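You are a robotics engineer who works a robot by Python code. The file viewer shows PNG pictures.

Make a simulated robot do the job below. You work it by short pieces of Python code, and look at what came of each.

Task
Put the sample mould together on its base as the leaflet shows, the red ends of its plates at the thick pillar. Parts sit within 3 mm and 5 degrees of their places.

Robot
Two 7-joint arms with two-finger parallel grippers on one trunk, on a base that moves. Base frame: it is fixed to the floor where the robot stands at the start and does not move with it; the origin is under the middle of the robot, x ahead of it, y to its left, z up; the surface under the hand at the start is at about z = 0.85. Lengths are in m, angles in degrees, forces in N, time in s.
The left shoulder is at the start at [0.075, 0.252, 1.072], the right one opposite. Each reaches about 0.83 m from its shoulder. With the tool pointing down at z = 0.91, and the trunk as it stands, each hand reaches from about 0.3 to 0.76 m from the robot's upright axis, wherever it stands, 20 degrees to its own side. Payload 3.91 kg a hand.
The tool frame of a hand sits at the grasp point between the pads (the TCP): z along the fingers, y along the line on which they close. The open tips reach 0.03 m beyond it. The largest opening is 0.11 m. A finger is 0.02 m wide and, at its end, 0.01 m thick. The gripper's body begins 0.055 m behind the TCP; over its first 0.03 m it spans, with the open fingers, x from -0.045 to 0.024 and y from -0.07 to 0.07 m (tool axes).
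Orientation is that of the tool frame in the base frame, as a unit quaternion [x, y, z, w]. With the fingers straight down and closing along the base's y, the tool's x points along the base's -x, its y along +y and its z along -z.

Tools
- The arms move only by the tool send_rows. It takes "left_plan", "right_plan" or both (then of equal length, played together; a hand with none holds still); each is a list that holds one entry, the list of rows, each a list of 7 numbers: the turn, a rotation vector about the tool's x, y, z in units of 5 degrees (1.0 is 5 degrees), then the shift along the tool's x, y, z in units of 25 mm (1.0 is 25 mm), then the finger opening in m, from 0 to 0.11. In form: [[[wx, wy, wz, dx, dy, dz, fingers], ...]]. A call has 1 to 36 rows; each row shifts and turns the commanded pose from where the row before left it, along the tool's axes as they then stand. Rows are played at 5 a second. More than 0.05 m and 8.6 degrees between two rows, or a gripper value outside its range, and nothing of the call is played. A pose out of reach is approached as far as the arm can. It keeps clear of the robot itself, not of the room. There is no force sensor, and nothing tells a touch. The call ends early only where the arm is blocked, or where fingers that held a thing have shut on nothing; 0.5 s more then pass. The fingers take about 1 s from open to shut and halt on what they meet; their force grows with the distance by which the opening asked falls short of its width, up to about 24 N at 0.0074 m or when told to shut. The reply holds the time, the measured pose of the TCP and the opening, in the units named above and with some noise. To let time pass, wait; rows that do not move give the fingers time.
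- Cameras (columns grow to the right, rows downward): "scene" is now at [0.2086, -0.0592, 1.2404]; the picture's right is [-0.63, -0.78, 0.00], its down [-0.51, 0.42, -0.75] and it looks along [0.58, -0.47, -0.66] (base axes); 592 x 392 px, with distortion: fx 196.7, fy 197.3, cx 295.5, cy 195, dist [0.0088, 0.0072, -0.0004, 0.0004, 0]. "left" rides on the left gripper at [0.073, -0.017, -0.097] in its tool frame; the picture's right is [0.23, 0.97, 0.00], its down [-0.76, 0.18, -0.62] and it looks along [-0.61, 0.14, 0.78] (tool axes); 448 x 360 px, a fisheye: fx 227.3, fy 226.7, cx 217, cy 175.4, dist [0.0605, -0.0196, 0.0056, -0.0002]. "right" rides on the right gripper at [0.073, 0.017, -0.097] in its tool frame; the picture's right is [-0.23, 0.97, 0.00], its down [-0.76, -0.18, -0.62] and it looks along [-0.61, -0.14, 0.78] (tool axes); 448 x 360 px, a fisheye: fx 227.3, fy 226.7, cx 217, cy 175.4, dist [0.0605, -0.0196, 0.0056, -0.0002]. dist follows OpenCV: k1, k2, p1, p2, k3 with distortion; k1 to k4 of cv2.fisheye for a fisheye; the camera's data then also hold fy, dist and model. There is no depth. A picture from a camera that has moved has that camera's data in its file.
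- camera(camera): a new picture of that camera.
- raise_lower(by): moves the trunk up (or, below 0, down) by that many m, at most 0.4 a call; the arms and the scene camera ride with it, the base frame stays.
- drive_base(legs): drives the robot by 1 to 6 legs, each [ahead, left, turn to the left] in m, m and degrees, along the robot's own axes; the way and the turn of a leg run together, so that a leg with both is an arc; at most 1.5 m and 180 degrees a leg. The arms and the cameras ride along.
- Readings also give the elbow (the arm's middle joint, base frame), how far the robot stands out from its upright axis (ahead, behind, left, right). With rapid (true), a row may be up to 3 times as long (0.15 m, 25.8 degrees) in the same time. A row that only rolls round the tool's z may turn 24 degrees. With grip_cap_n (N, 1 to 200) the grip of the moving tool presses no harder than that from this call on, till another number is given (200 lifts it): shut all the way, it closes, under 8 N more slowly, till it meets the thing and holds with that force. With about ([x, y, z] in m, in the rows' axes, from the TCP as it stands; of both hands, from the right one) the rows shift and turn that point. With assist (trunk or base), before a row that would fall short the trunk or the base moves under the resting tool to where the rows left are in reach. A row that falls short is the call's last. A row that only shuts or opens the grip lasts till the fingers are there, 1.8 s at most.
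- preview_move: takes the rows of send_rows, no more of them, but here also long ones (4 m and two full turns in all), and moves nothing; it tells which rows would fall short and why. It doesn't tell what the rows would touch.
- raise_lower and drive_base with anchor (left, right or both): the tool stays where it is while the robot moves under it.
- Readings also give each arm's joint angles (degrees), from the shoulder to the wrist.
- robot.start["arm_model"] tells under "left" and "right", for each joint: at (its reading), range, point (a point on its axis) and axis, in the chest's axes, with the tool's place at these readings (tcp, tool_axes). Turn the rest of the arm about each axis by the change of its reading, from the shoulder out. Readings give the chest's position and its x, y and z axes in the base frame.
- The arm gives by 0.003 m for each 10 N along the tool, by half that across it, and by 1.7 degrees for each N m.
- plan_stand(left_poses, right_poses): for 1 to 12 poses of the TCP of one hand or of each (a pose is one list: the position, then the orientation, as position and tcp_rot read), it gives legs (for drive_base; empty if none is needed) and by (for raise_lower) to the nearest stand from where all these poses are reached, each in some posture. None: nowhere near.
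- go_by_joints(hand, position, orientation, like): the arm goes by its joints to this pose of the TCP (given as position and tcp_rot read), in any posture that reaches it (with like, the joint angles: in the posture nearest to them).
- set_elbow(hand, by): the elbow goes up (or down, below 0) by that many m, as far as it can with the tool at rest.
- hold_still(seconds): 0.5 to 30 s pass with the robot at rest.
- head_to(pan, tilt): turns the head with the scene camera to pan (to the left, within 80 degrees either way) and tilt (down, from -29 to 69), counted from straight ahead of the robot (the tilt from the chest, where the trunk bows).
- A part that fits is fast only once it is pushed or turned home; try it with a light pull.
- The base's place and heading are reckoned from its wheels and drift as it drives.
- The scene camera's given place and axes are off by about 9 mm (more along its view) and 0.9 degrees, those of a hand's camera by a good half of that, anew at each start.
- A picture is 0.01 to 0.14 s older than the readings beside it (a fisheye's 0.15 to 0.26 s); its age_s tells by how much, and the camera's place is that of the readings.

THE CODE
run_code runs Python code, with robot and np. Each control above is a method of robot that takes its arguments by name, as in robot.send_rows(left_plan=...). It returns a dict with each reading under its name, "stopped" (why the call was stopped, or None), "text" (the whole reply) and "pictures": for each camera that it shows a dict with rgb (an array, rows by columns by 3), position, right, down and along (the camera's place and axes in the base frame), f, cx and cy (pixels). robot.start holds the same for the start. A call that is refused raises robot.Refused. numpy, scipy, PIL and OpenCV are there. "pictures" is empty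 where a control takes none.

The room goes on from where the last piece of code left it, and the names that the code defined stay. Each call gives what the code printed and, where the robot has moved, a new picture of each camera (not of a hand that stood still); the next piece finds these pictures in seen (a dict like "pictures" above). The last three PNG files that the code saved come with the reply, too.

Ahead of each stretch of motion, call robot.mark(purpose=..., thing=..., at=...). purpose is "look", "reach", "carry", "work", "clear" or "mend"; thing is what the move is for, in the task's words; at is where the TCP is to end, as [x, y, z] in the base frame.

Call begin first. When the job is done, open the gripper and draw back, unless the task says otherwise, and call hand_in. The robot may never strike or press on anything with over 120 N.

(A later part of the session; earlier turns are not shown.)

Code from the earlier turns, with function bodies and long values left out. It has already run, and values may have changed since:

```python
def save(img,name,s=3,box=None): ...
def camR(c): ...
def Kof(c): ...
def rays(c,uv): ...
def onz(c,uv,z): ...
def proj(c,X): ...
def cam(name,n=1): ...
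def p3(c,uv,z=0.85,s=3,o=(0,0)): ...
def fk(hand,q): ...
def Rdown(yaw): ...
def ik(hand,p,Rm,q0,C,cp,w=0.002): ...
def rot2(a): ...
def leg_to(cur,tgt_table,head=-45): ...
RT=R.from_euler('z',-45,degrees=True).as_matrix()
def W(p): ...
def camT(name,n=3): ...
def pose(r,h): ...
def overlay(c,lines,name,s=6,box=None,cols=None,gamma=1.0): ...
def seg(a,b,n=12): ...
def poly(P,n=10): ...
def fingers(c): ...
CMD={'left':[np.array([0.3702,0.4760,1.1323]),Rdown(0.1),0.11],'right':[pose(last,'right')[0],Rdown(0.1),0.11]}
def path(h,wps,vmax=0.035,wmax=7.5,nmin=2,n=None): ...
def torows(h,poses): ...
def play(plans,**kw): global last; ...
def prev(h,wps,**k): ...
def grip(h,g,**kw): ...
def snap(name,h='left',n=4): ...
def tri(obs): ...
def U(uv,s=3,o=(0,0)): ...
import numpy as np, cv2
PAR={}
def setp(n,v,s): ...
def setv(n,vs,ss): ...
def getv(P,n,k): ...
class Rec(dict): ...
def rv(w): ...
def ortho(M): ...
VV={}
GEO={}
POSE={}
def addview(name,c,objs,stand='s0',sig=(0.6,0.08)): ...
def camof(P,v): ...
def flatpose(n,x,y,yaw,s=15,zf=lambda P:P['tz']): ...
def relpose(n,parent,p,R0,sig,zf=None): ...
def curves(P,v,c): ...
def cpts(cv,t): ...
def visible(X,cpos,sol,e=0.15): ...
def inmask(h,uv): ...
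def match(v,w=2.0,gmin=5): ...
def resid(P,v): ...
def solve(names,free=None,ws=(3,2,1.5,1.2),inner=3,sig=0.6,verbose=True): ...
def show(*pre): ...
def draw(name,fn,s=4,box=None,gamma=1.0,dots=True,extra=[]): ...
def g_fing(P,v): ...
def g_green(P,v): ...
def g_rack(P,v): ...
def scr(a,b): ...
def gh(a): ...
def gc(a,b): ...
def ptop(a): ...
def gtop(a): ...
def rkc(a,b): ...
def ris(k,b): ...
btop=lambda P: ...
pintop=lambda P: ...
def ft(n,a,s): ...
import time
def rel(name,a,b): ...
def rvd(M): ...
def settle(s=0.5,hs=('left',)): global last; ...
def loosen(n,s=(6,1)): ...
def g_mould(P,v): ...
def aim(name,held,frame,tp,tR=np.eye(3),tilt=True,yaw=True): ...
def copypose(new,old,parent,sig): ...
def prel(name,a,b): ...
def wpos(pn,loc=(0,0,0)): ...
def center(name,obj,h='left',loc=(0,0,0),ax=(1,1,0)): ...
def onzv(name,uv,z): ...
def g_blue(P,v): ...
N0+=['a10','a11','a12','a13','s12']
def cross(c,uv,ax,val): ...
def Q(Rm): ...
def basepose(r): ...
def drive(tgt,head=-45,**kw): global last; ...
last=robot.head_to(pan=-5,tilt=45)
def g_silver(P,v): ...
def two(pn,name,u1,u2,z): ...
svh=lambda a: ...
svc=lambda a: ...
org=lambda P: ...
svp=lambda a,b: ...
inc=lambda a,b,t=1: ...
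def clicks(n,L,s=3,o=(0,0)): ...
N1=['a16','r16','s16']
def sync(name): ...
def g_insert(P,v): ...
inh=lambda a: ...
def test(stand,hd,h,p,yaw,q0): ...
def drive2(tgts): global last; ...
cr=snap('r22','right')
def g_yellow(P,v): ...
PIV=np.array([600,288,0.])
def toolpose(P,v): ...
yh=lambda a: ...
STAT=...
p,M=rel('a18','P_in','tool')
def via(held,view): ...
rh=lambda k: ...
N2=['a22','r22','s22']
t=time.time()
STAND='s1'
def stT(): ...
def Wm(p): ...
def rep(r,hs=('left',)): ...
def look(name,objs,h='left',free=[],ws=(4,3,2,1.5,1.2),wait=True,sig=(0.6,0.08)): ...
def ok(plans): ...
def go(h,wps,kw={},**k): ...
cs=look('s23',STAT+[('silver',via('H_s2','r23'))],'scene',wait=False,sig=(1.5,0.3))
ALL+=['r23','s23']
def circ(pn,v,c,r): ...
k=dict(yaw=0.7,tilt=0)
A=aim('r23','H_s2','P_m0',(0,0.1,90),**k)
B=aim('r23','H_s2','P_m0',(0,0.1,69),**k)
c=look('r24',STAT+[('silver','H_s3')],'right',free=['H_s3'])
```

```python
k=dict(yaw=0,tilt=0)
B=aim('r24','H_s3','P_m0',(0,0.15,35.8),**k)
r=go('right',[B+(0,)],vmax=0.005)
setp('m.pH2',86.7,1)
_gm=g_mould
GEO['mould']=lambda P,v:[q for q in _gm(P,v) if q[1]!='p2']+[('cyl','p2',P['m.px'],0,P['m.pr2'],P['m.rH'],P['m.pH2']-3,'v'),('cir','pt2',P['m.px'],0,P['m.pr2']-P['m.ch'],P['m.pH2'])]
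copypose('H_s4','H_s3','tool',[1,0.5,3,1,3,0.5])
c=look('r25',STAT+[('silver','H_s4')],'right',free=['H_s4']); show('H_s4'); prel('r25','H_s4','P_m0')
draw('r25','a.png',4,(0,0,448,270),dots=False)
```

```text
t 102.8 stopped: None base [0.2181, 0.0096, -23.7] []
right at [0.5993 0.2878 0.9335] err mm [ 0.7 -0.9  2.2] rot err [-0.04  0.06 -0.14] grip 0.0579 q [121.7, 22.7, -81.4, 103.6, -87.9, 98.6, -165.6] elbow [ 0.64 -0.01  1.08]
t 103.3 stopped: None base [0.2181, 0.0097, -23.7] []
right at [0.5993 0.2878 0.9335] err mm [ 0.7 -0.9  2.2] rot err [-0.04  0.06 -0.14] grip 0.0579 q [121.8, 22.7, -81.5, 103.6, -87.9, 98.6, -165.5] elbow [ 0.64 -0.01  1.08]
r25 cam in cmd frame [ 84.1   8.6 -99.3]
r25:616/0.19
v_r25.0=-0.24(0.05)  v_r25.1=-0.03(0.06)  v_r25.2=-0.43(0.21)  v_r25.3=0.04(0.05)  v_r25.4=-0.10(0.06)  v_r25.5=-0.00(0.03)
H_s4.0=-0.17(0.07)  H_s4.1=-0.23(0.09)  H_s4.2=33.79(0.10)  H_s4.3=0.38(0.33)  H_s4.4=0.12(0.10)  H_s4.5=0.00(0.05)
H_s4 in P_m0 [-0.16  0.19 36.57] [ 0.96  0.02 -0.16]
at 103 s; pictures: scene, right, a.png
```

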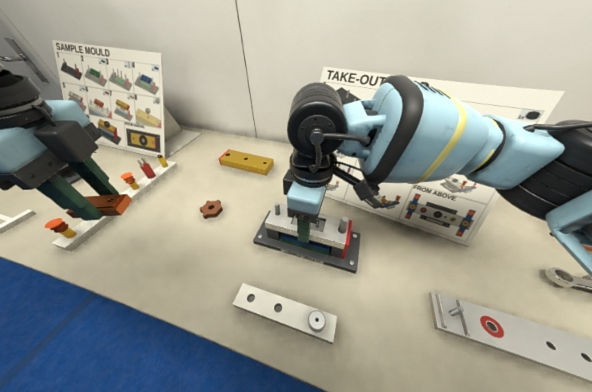

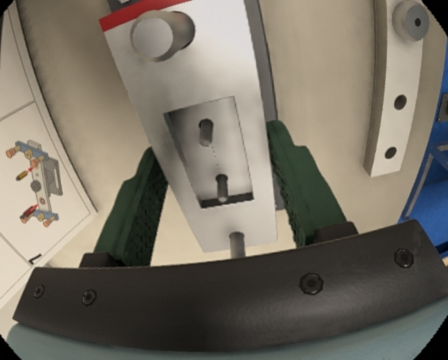

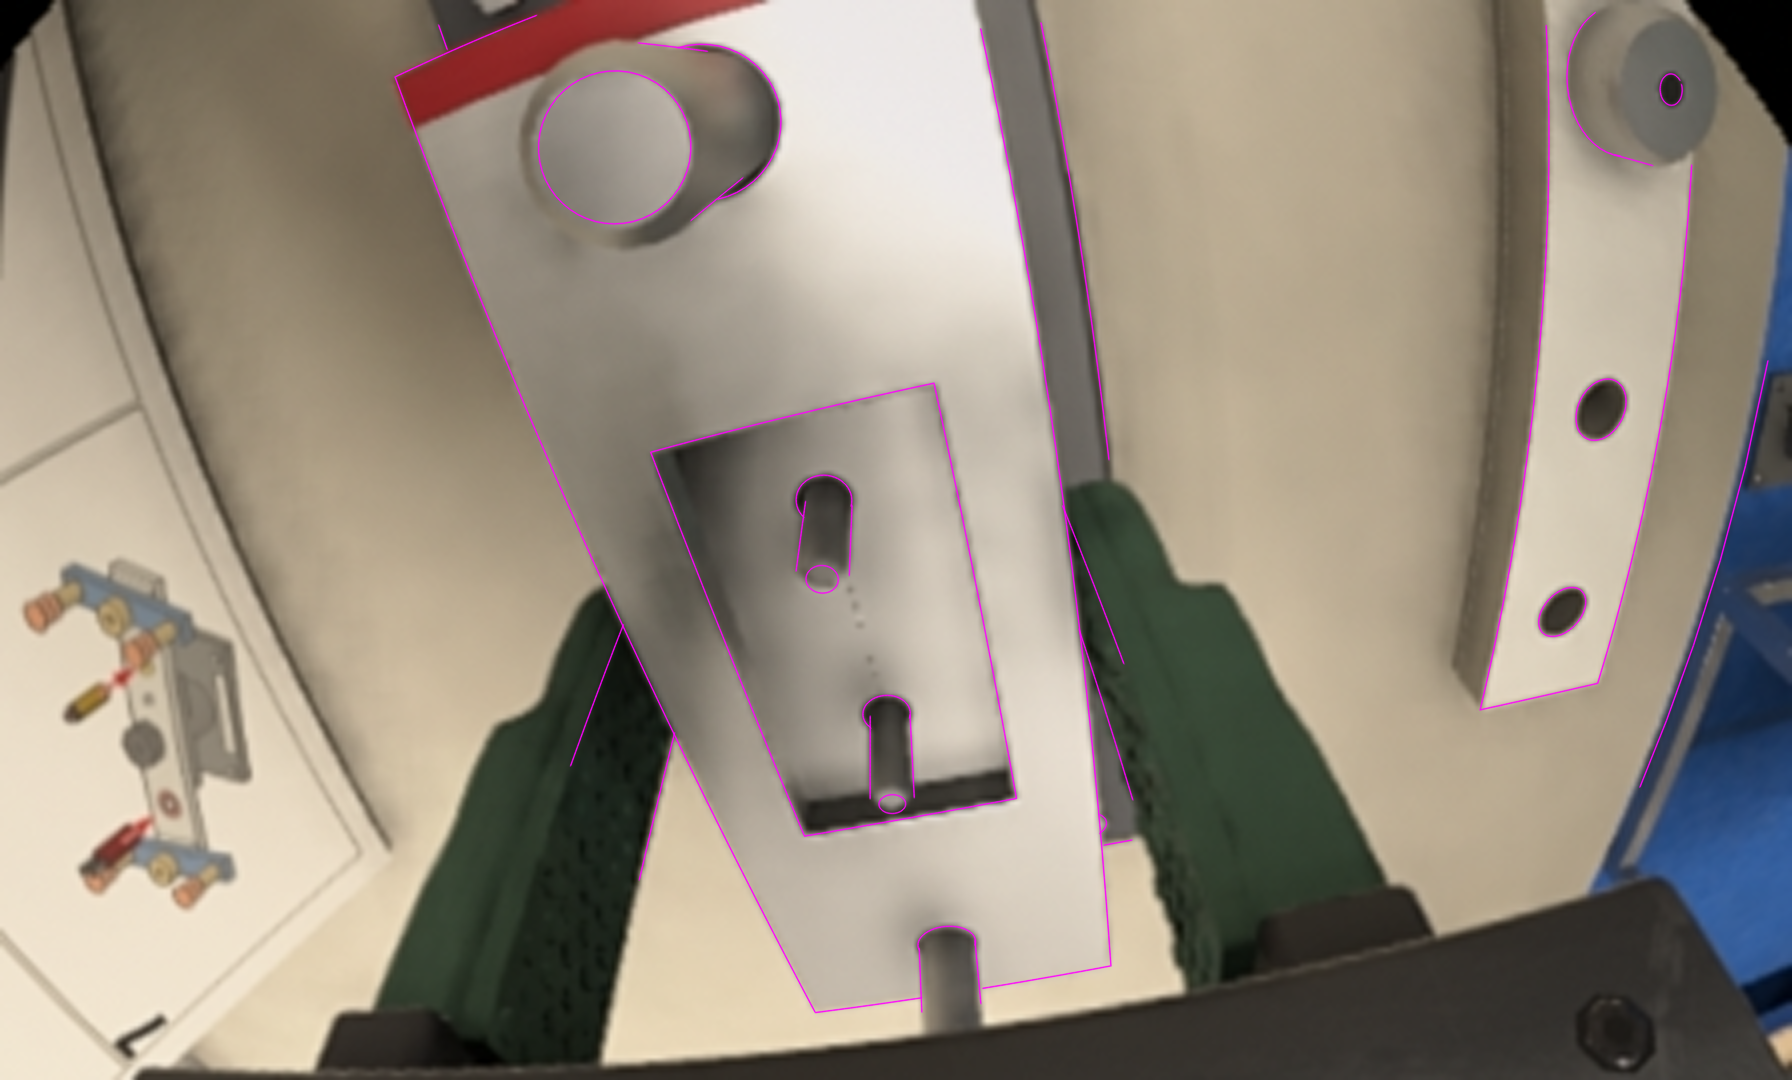

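```python
pc,Rc_=CMD['right'][0].copy(),CMD['right'][1].copy()
robot.mark(purpose='clear',thing='silver plate',at=Wm((0.60,0.03,1.03)))
r=grip('right',0.074)
relpose('M_s','P_m0',(-0.1,0.15,36.6),np.eye(3),[0.4,0.4,0.5,0,0,0.3])
A=aim('a22','H_i','P_m0',(-8,-6,108),tilt=0); B=aim('a22','H_i','P_m0',(0,0,88),tilt=0); D=aim('a22','H_i','P_m0',(0,0,72),tilt=0)
pr=path('right',[(pc+[0,0,0.062],Rc_,0.074),((0.60,0.22,1.025),Rdown(68),0.074),((0.60,0.03,1.03),Rdown(-17),0.074)],vmax=0.03)
pl=path('left',[A+(0,),B+(0,),D+(0,)],vmax=0.03); print(len(pr),len(pl))
pl=[tuple(CMD['left'])]*8+pl; n=max(len(pl),len(pr)); pl+=[pl[-1]]*(n-len(pl)); pr+=[pr[-1]]*(n-len(pr))
print(min(np.linalg.norm(a[0]-b[0]) for a,b in zip(pl,pr)))
ok({'left':pl,'right':pr})
robot.mark(purpose='carry',thing='insert',at=Wm(D[0]-[0,0,0.023]))
r=play({'left':pl,'right':pr})
STAT2=STAT+[('silver','M_s')]
c=look('a26',STAT2+[('insert','H_i')]); cs=look('s26',STAT2+[('insert',via('H_i','a26'))],'scene',wait=False,sig=(1.5,0.3))
prel('a26','H_i','M_s'); ALL+=['r24','r25','a26','s26']; solve(ALL,ws=(1.5,1.2),verbose=False); prel('a26','H_i','M_s'); prel('a26','tool','M_s'); show('M_s','H_i','in.','M_p1','M_p2')
draw('a26','a.png',5,(0,0,330,230),gamma=0.8); draw('s26','b.png',10,(235,180,375,290),dots=False)
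```

```text
t 103.9 stopped: None base [0.2181, 0.0097, -23.7] []
right at [0.5973 0.2897 0.9313] err mm [-1.3  1.1 -0. ] rot err [-0.04  0.06 -0.14] grip 0.0738 q [121.6, 22.7, -81.5, 103.8, -88.0, 98.5, -165.4] elbow [ 0.64 -0.01  1.08]
18 14
0.26229706349993454
t 108.7 stopped: None base [0.2181, 0.0097, -23.7] []
left at [0.5969 0.2868 0.9727] err mm [-2.3 -1.   2.2] rot err [ 0.11 -0.22  0.03] grip 0.0316 q [132.9, 3.5, -88.4, 86.3, 100.8, -93.0, -29.7] elbow [0.42 0.54 1.14]
right at [0.5992 0.0303 1.0309] err mm [-0.8  0.3  0.9] rot err [ 0.03 -0.11  0.18] grip 0.0738 q [141.4, 67.9, -82.4, 128.2, -67.6, 105.2, -76.7] elbow [ 0.56 -0.26  1.13]
t 109.2 stopped: None base [0.2181, 0.0097, -23.7] []
left at [0.5968 0.287  0.973 ] err mm [-2.4 -0.8  2.5] rot err [ 0.22 -0.26  0.03] grip 0.0316 q [133.0, 3.5, -88.4, 86.3, 100.9, -93.0, -29.8] elbow [0.42 0.54 1.14]
a26 cam in cmd frame [ 61.1  -6.7 -98.7]
a26:646/0.17
v_a26.0=0.22(0.10)  v_a26.1=0.60(0.08)  v_a26.2=-0.51(0.14)  v_a26.3=-0.04(0.05)  v_a26.4=-0.07(0.05)  v_a26.5=-0.02(0.03)
s26:677/0.12
v_s26.0=0.03(0.52)  v_s26.1=-0.16(0.61)  v_s26.2=-0.04(0.39)  v_s26.3=-0.03(0.09)  v_s26.4=-0.09(0.08)  v_s26.5=-0.09(0.03)
H_i in M_s [-0.41 -1.58 36.11] [ 0.21 -0.87  0.04]
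H_i in M_s [-0.59 -1.62 36.71] [-0.15 -0.72  0.27]
tool in M_s [ 0.53 -1.77 72.85] [   0.66 -179.8    -0.5 ]
M_s.0=0.12(0.11)  M_s.1=0.14(0.12)  M_s.2=36.31(0.25)  M_s.3=0.00(0.00)  M_s.4=0.00(0.00)  M_s.5=-0.21(0.10)
H_i.0=1.00(0.20)  H_i.1=-0.05(0.13)  H_i.2=36.14(0.39)  H_i.3=0.18(0.45)  H_i.4=-0.81(0.26)  H_i.5=0.66(0.13)
in.L=31.65(0.09)  in.W=15.86(0.06)  in.T=13.88(0.21)  in.cr=3.65(0.05)  in.T2=16.82(0.22)  in.ch=4.17(0.06)
M_p1.0=-17.81(0.31)  M_p1.1=-0.22(0.23)  M_p1.2=7.60(0.31)  M_p1.3=-0.02(0.30)  M_p1.4=0.12(0.35)  M_p1.5=0.00(0.00)
M_p2.0=17.82(0.37)  M_p2.1=-0.27(0.30)  M_p2.2=7.66(0.34)  M_p2.3=-0.07(0.39)  M_p2.4=-0.06(0.45)  M_p2.5=0.00(0.00)
at 109 s; pictures: scene, right, left, a.png, b.png
```

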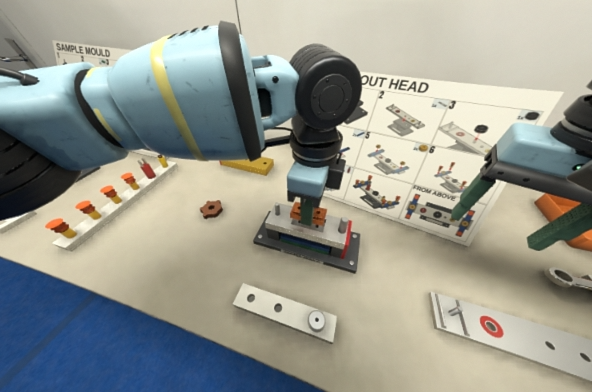

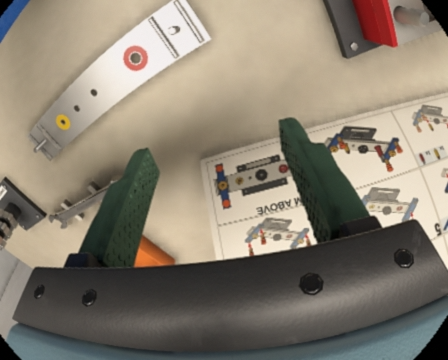

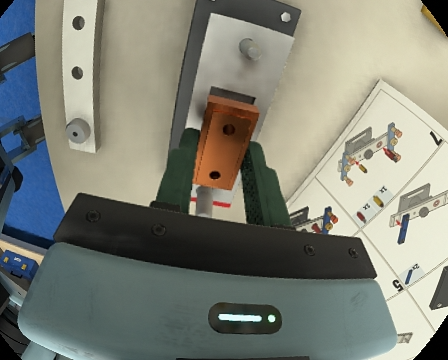

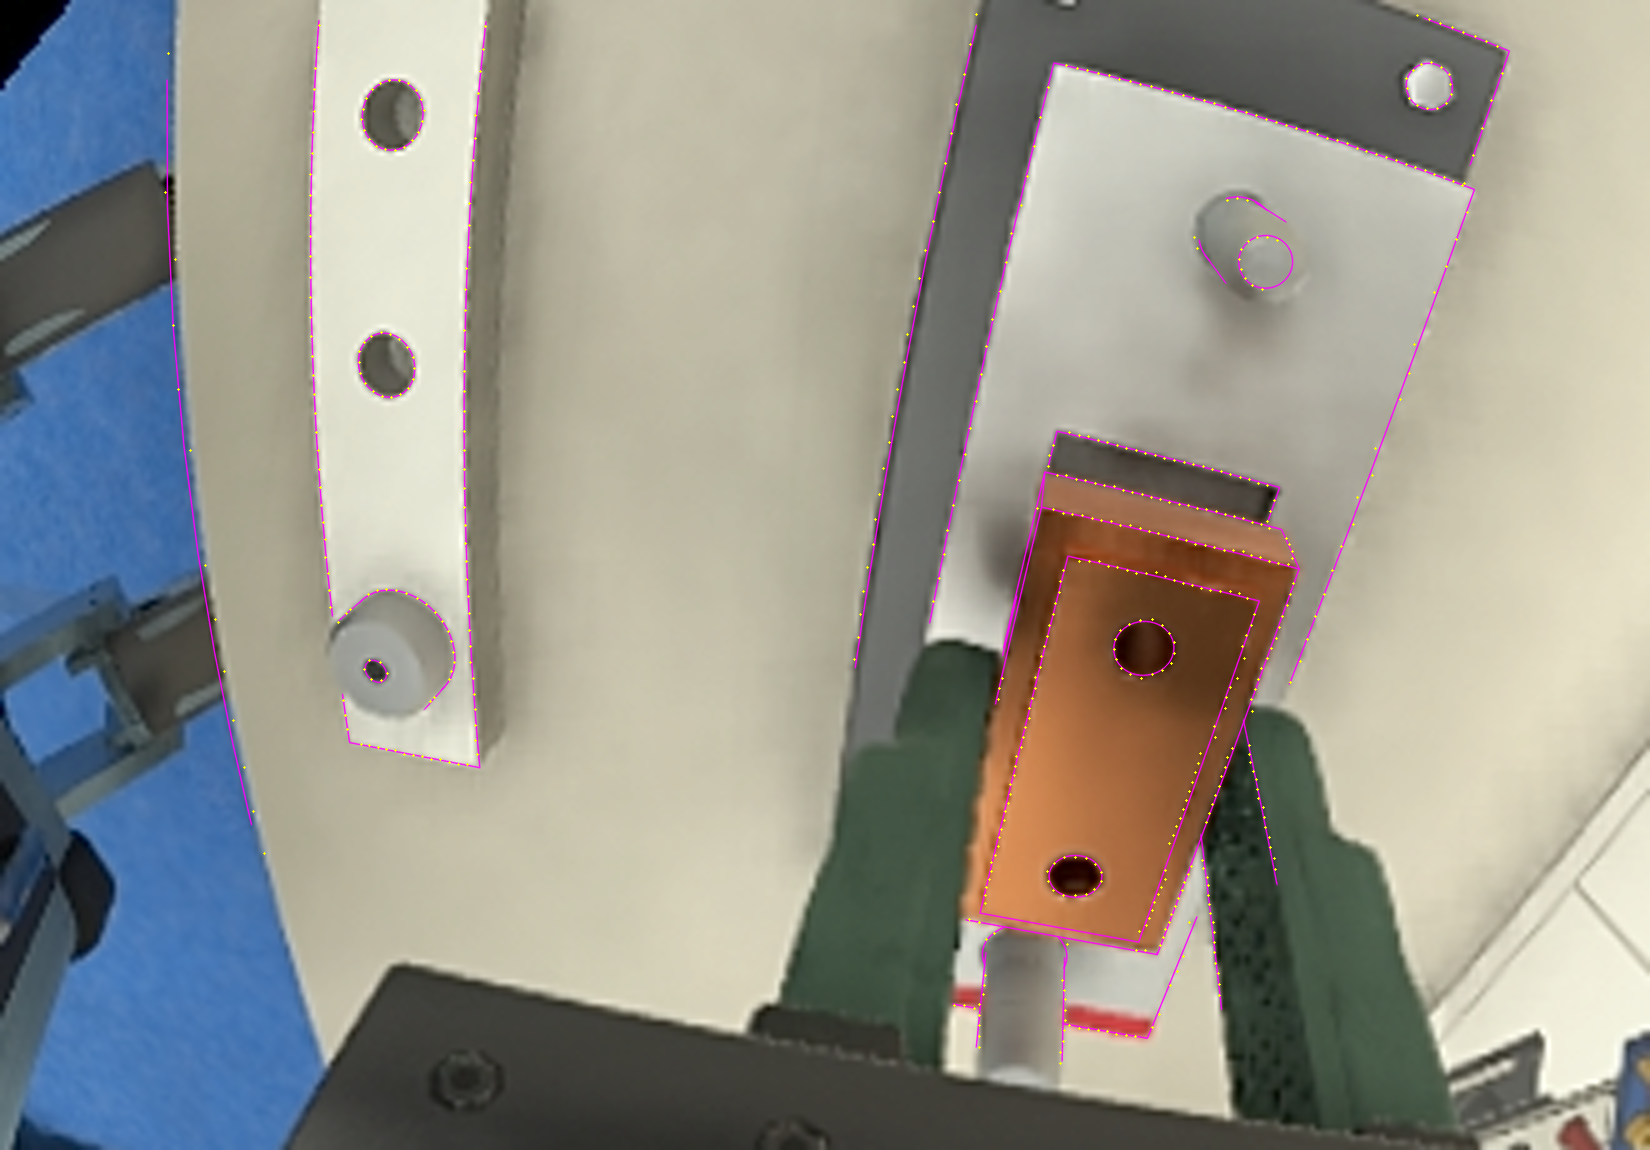

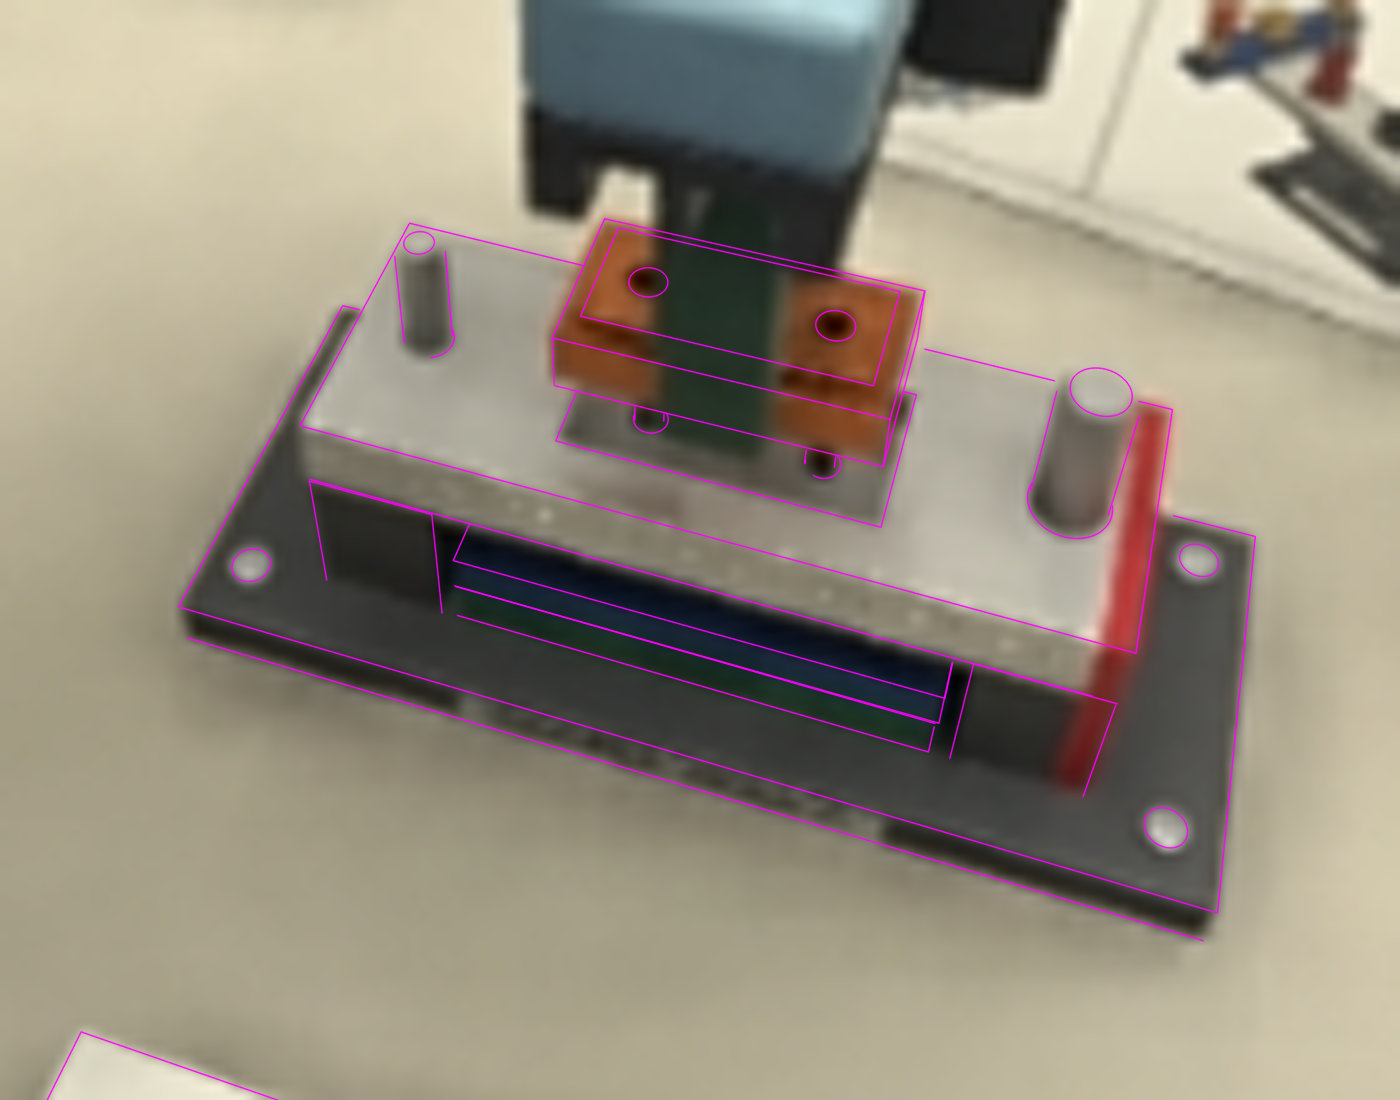

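```python
k=dict(yaw=0.8,tilt=0.3)
A=aim('a26','H_i','M_s',(-0.15,-0.15,33),**k); B=aim('a26','H_i','M_s',(-0.15,-0.15,20.5),**k)
r=go('left',[A+(0,),B+(0,)],vmax=0.0035)
copypose('H_i2','H_i','tool',[1,0.5,3,1,3,0.5])
c=look('a27',STAT2+[('insert','H_i2')],free=['H_i2']); show('H_i.','H_i2'); prel('a27','H_i2','M_s'); prel('a27','tool','M_s')
draw('a27','a.png',5,(100,0,330,230),gamma=0.8,dots=False)
```

```text
t 110.9 stopped: None base [0.2181, 0.0097, -23.7] []
left at [0.5984 0.2881 0.9549] err mm [-2.2  0.9  0.7] rot err [-0.   -0.21  0.22] grip 0.0316 q [131.3, 3.4, -89.3, 86.5, 99.3, -91.8, -29.7] elbow [0.42 0.54 1.13]
t 111.4 stopped: None base [0.2181, 0.0097, -23.7] []
left at [0.5984 0.2881 0.9552] err mm [-2.2  0.9  1. ] rot err [-0.   -0.21  0.22] grip 0.0316 q [131.3, 3.4, -89.3, 86.5, 99.3, -91.8, -29.7] elbow [0.42 0.54 1.13]
a27 cam in cmd frame [ 61.1  -7.5 -98.8]
a27:560/0.14
v_a27.0=0.78(0.08)  v_a27.1=0.19(0.07)  v_a27.2=-0.64(0.16)  v_a27.3=0.00(0.05)  v_a27.4=-0.02(0.05)  v_a27.5=0.00(0.03)
H_i.0=1.00(0.20)  H_i.1=-0.05(0.13)  H_i.2=36.14(0.39)  H_i.3=0.18(0.45)  H_i.4=-0.81(0.26)  H_i.5=0.66(0.13)
H_i2.0=1.07(0.34)  H_i2.1=-0.07(0.19)  H_i2.2=36.12(0.44)  H_i2.3=0.22(0.55)  H_i2.4=0.19(0.44)  H_i2.5=-0.11(0.17)
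H_i2 in M_s [-0.61  0.09 19.81] [-0.37 -0.52  0.4 ]
tool in M_s [ 0.59 -0.03 55.92] [   0.69 -179.79   -0.49]
at 111 s; pictures: scene, left, a.png
```

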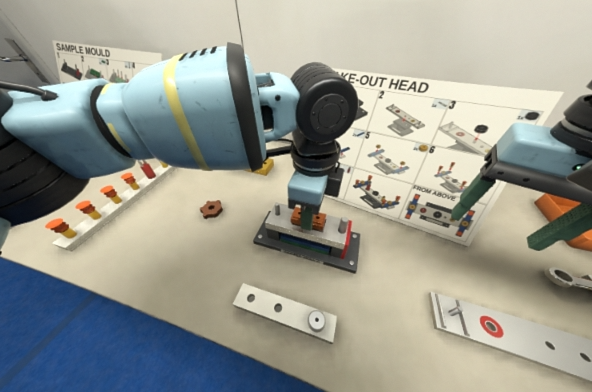

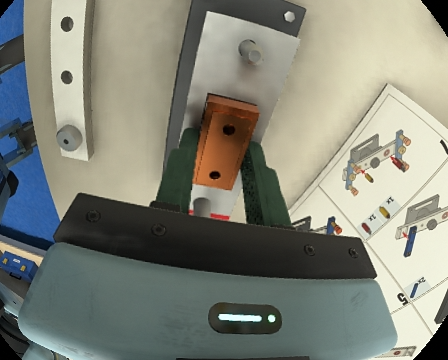

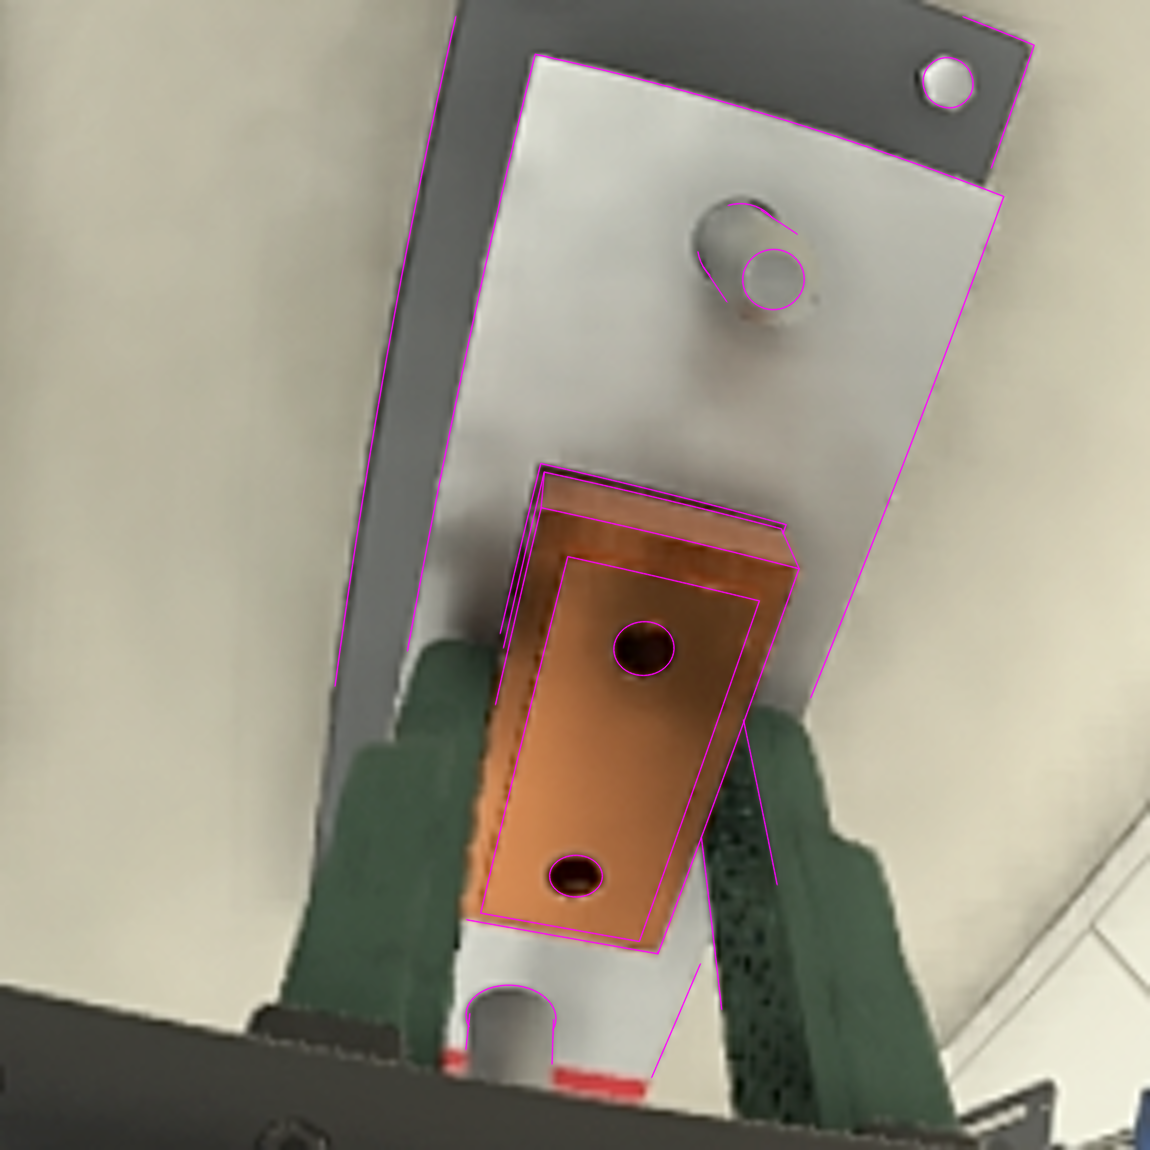

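```python
k=dict(yaw=0.8,tilt=0)
A=aim('a27','H_i2','M_s',(-0.1,0,18.8),**k); B=aim('a27','H_i2','M_s',(-0.1,0,11.9),**k)
r=go('left',[A+(0,),B+(0,)],vmax=0.003)
copypose('H_i3','H_i2','tool',[1,0.5,3,1,3,0.5])
c=look('a28',STAT2+[('insert','H_i3')],free=['H_i3']); show('H_i3'); prel('a28','H_i3','M_s'); prel('a28','tool','M_s')
p,M=rel('a28','H_i3','M_s'); assert p[2]<14
robot.mark(purpose='clear',thing='insert',at=Wm(CMD['left'][0]+[0,0,0.06]))
r=grip('left',0.05)
relpose('M_i','M_s',(0,0,10.3),np.eye(3),[1,1,3,1,2,1])
c=look('a29',STAT2+[('insert','M_i')],free=['M_i']); prel('a29','M_i','M_s')
draw('a29','a.png',5,(100,0,330,230),gamma=0.8,dots=False); save(c['rgb'],'b.png',7,(150,70,300,220))
```

```text
t 112.5 stopped: None base [0.2181, 0.0097, -23.7] []
left at [0.5996 0.2873 0.9478] err mm [-0.9  0.7  1.5] rot err [-0.11 -0.17  0.07] grip 0.0316 q [130.6, 3.3, -89.7, 86.7, 98.7, -91.3, -30.0] elbow [0.42 0.54 1.13]
t 113.0 stopped: None base [0.2181, 0.0097, -23.7] []
left at [0.5996 0.2873 0.9478] err mm [-0.9  0.7  1.5] rot err [-0.17 -0.02  0.07] grip 0.0316 q [130.6, 3.3, -89.7, 86.6, 98.7, -91.4, -30.0] elbow [0.42 0.54 1.13]
a28 cam in cmd frame [ 61.4  -6.4 -98.1]
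a28:544/0.15
v_a28.0=-0.08(0.08)  v_a28.1=-0.29(0.06)  v_a28.2=0.17(0.15)  v_a28.3=0.04(0.05)  v_a28.4=-0.02(0.05)  v_a28.5=0.01(0.03)
H_i3.0=0.85(0.35)  H_i3.1=-0.03(0.21)  H_i3.2=36.37(0.47)  H_i3.3=0.02(0.61)  H_i3.4=0.07(0.47)  H_i3.5=-0.03(0.17)
H_i3 in M_s [ 0.79  0.16 12.44] [-0.53 -0.56 -0.05]
tool in M_s [ 1.7   0.07 48.81] [  -0.07 -179.9    -0.28]
t 113.6 stopped: None base [0.2181, 0.0097, -23.7] []
left at [0.6001 0.2874 0.9478] err mm [-0.4  0.7  1.5] rot err [-0.17 -0.02  0.07] grip 0.0494 q [130.6, 3.3, -89.6, 86.5, 98.7, -91.4, -30.1] elbow [0.42 0.54 1.13]
t 114.1 stopped: None base [0.2181, 0.0097, -23.7] []
left at [0.6001 0.2874 0.9478] err mm [-0.4  0.7  1.5] rot err [-0.17 -0.02  0.07] grip 0.0494 q [130.6, 3.3, -89.6, 86.5, 98.7, -91.4, -30.1] elbow [0.42 0.54 1.13]
a29 cam in cmd frame [ 61.4  -6.1 -98.1]
a29:613/0.16
v_a29.0=-0.06(0.08)  v_a29.1=-0.29(0.06)  v_a29.2=0.23(0.14)  v_a29.3=0.05(0.05)  v_a29.4=-0.01(0.04)  v_a29.5=0.01(0.03)
M_i in M_s [-0.93 -0.07 12.71] [0.72 0.93 0.12]
at 114 s; pictures: scene, left, a.png, b.png
```

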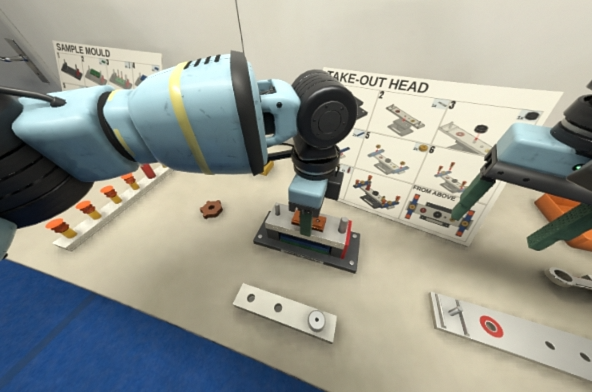

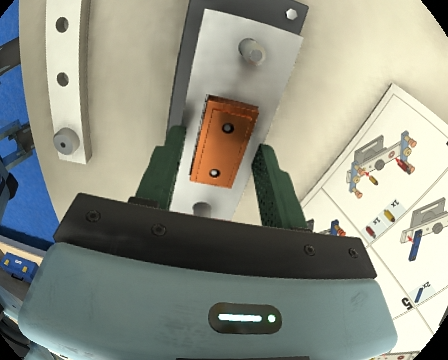

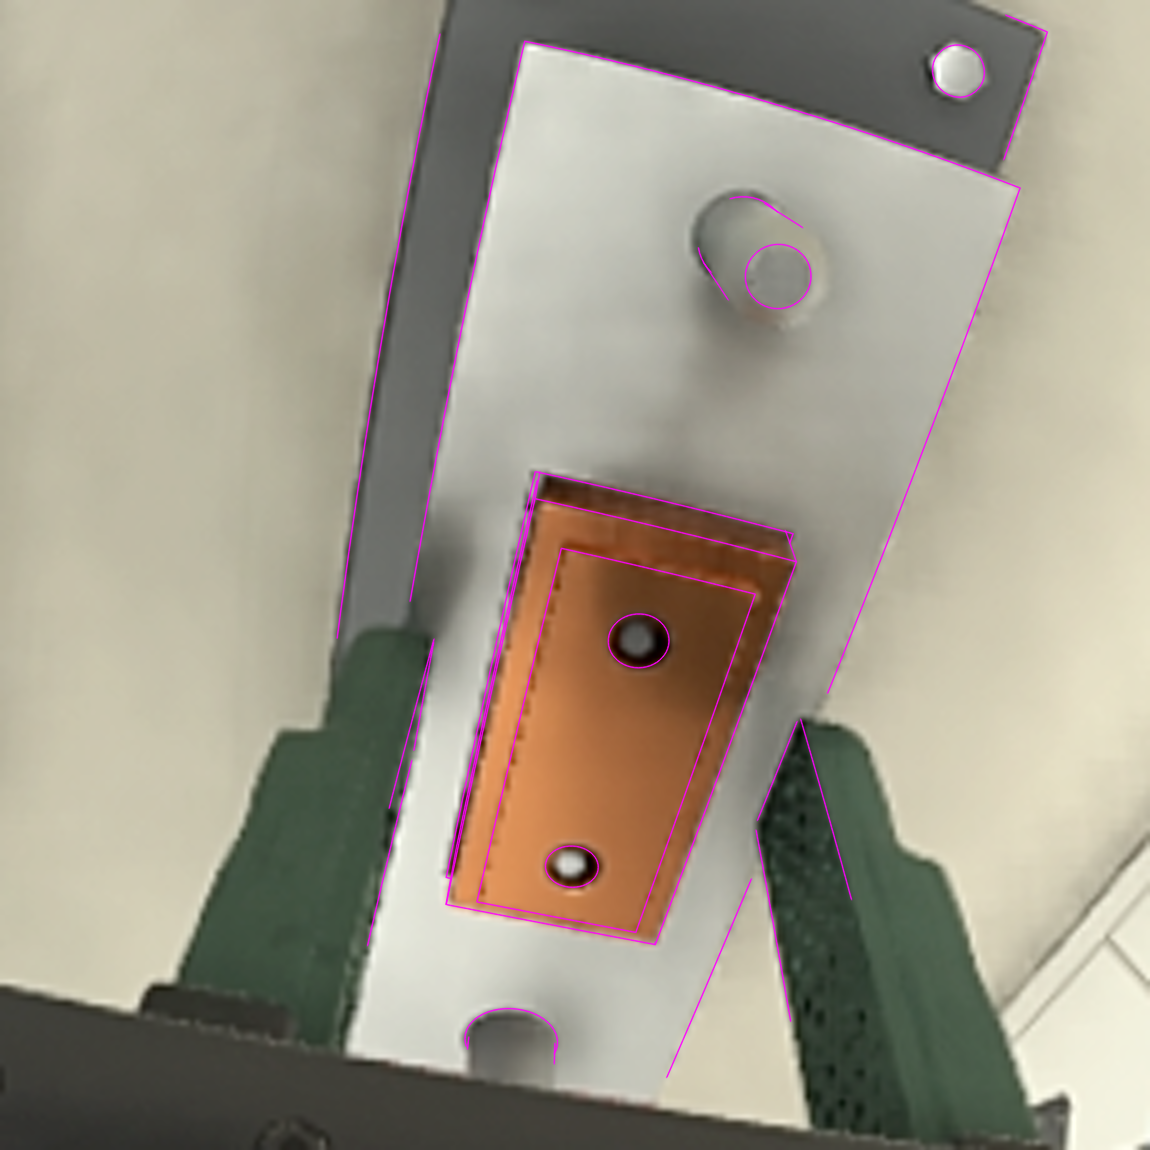

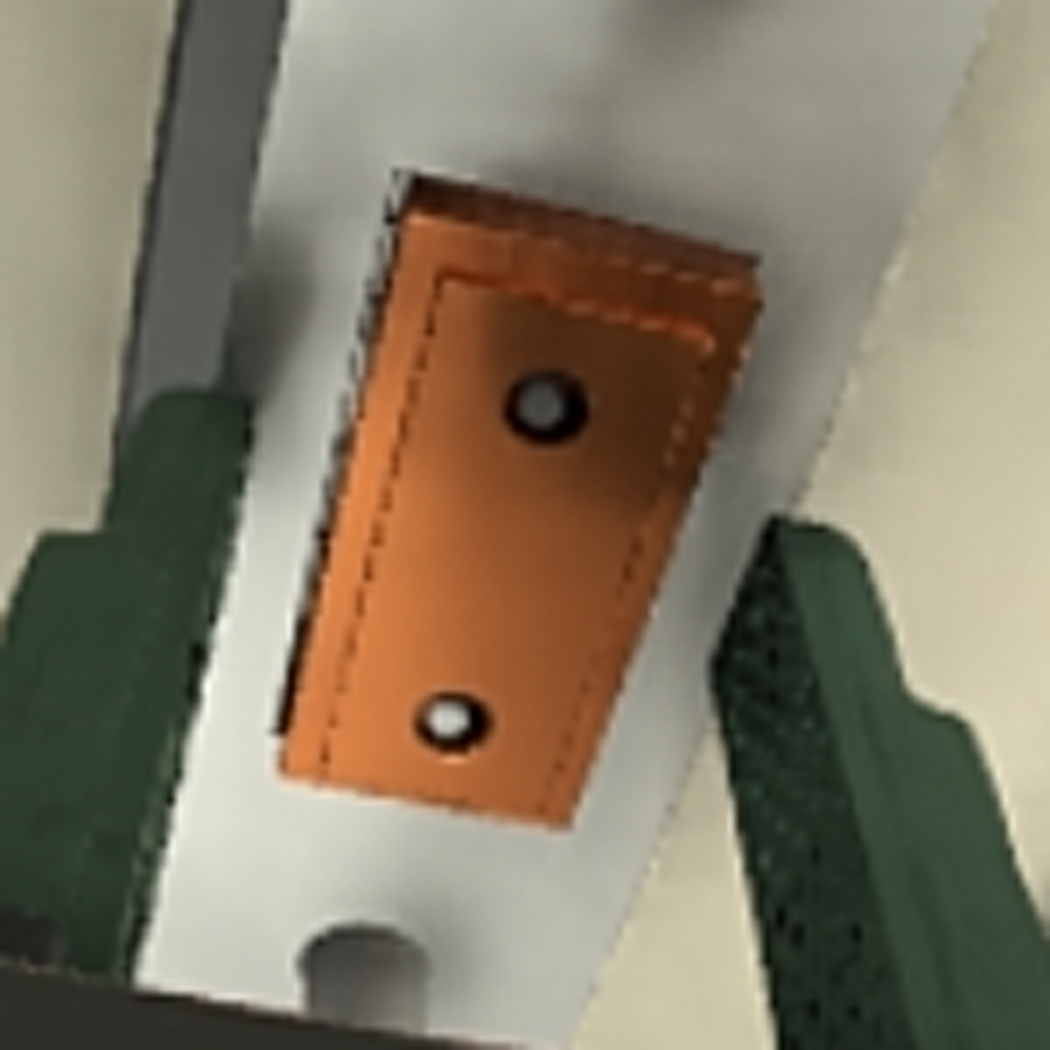

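```python
cs=look('s29',STAT2+[('insert','M_i')],'scene',wait=False,sig=(1.5,0.3))
setv('M_i',[0.2,0,10.5,0,0,0],[0.5,0.5,3,0.5,1,1]); solve(['a29','s29'],free=['M_i','v_a29','v_s29'],ws=(2,1.5,1.2)); prel('a29','M_i','M_s')
for stand,hd in [((0.135,0.15),0),((0.14,0.14),0),((0.14,0.16),1)]:
    print(stand,hd)
    print('  yellow grasp',test(stand,hd,'left',(0.8125,0.5444,0.886),-93,[122,20,-88,50,90,-90,-80]),' hi',test(stand,hd,'left',(0.8125,0.5444,0.96),-93,[122,20,-88,50,90,-90,-80]))
    print('  yellow place',test(stand,hd,'left',(0.599,0.288,1.0),89.3,[130,15,-88,100,100,-95,160]),' lo',test(stand,hd,'left',(0.599,0.288,0.95),89.3,[128,15,-88,100,95,-93,160]),' bush',test(stand,hd,'left',(0.449,0.235,0.9),55,[124,15,-86,121,94,-93,150]))
    print('  ring',test(stand,hd,'right',(0.452,-0.405,0.885),-40,[124,70,-85,90,-88,90,-110]),test(stand,hd,'right',(0.599,0.288,0.98),-40,[125,0,-85,85,-86,95,-60]))
```

```text
s29:606/0.13
v_s29.0=0.18(0.64)  v_s29.1=-0.02(0.70)  v_s29.2=0.13(0.44)  v_s29.3=-0.06(0.10)  v_s29.4=-0.07(0.10)  v_s29.5=-0.07(0.03)
a29:615/0.17 s29:603/0.13
M_i in M_s [-0.18  0.07 11.74] [ 0.48  0.2  -0.  ]
(0.135, 0.15) 0
  yellow grasp [122  34 -89  42  89 -91 -85] e0/0  hi [128  32 -88  39  90 -98 -86] e0/0
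  yellow place [134  36 -85 109 104 -98 164] e0/0  lo [129  37 -87 112  98 -95 165] e0/0  bush [122  29 -87 137  93 -92 163] e0/0
  ring [ 121  107  -89  117  -90   90 -130] e0/0 [130 -11 -83  70 -84  98 -58] e0/0
(0.14, 0.14) 0
  yellow grasp [122  35 -89  44  89 -91 -85] e0/0  hi [128  34 -88  40  90 -98 -86] e0/0
  yellow place [134  38 -85 111 104 -99 164] e0/0  lo [129  39 -87 113  98 -95 164] e0/0  bush [122  31 -87 139  93 -92 163] e0/0
  ring [ 121  107  -89  119  -90   90 -128] e0/0 [130 -13 -83  68 -84  98 -58] e0/0
(0.14, 0.16) 1
  yellow grasp [122  33 -89  44  89 -91 -83] e0/0  hi [128  31 -88  41  90 -98 -84] e0/0
  yellow place [134  33 -85 108 104 -98 165] e0/0  lo [129  34 -87 111  98 -95 166] e0/0  bush [122  26 -87 136  93 -92 164] e0/0
  ring [ 121  109  -89  116  -90   90 -132] e0/0 [130  -8 -83  75 -84  98 -56] e0/0
at 114 s; pictures: none, as the robot has not moved
```

```python
pc,Rc_=CMD['left'][0].copy(),CMD['left'][1].copy()
robot.mark(purpose='reach',thing='yellow plate',at=Wm((0.8125,0.5444,0.886)))
r=go('left',[(pc+[0,0,0.04],Rc_,0.052),((0.61,0.33,1.015),Rc_,0.06),((0.67,0.50,1.01),Rdown(-93),0.08)],vmax=0.035)
Rs,t=stT(); tg=Rs.T@(np.array([0.138,0.15,0])-t); hd=-PAR['st_s1.2']
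leg=leg_to(last['robot x, y, heading'],tg[:2],hd-45); print(leg)
last=robot.drive_base(legs=[leg],anchor='left'); print(last['text'])
settle(1.0,('left','right'))
setv('st_s2',getv(PAR,'st_s1',3),[12,12,1.5]); STAND='s2'
cs=snap('s30','scene'); c=snap('a30'); cr=snap('r30','right')
STAT3=STAT2+[('insert','M_i')]
addview('a30',c,STAT3,'s2'); addview('r30',cr,STAT3,'s2'); addview('s30',cs,STAT3,'s2',sig=(1.5,0.3))
draw('s30','a.png',3); draw('a30','b.png',3); draw('r30','c.png',3)
```

```text
t 116.7 stopped: None base [0.2181, 0.0097, -23.7] []
left at [0.6687 0.5008 1.0107] err mm [-1.3  0.8  0.7] rot err [-0.11  0.05 -0.18] grip 0.0784 q [134.3, 16.4, -88.6, 64.0, 99.0, -99.7, -67.2] elbow [0.39 0.61 1.15]
[-0.005221800775482805, -0.010167616086612001, -22.882061960424327]
time: 120.6
left_position: [0.8278, -0.1371, 1.0113]
left_tcp_rot: [0.937, 0.35, 0.0, 0.001]
left_grip_width: 0.0784
left_joint angles: [136.3, 56.8, -88.1, 93.9, 99.1, -103.3, -54.2]
left_elbow: [0.7728, 0.1573, 1.1277]
right_position: [0.249, -0.4687, 1.0312]
right_tcp_rot: [0.682, 0.731, 0.0, 0.001]
right_grip_width: 0.0738
right_joint angles: [141.7, 67.9, -82.2, 128.2, -67.3, 105.4, -76.6]
right_elbow: [-0.0399, -0.5305, 1.1303]
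trunk travel left (down, up): [-0.335, 0.179]
robot x, y, heading: [0.205, 0.0021, -46.7]
stands out: [0.585, 0.309, 0.582, 0.616]
chest position: [0.2502, -0.0376, 1.0827]
chest axes: [[0.5845, -0.6185, -0.5251], [0.7266, 0.687, -0.0004], [0.361, -0.3814, 0.851]]
head pan, tilt: [-5.0, 44.9]
t 121.6 stopped: None base [0.2049, 0.0021, -46.7] []
left at [0.6668 0.5022 1.0115] err mm [-3.2  2.2  1.5] rot err [-0.05 -0.11  0.55] grip 0.0784 q [136.3, 56.8, -88.1, 93.9, 99.1, -103.3, -54.2] elbow [0.41 0.67 1.12]
right at [ 0.5096 -0.1459  1.0311] err mm [ -90.4 -175.9    1.1] rot err [  0.17  -0.19 -22.45] grip 0.0738 q [141.7, 67.9, -82.2, 128.2, -67.3, 105.4, -76.6] elbow [ 0.36 -0.4   1.13]
a30 cam in cmd frame [ 64.7  -2.6 -98.4]
r30 cam in cmd frame [  93.1 -159.5  -98.5]
at 122 s; pictures: scene, right, left, a.png, b.png, c.png
```

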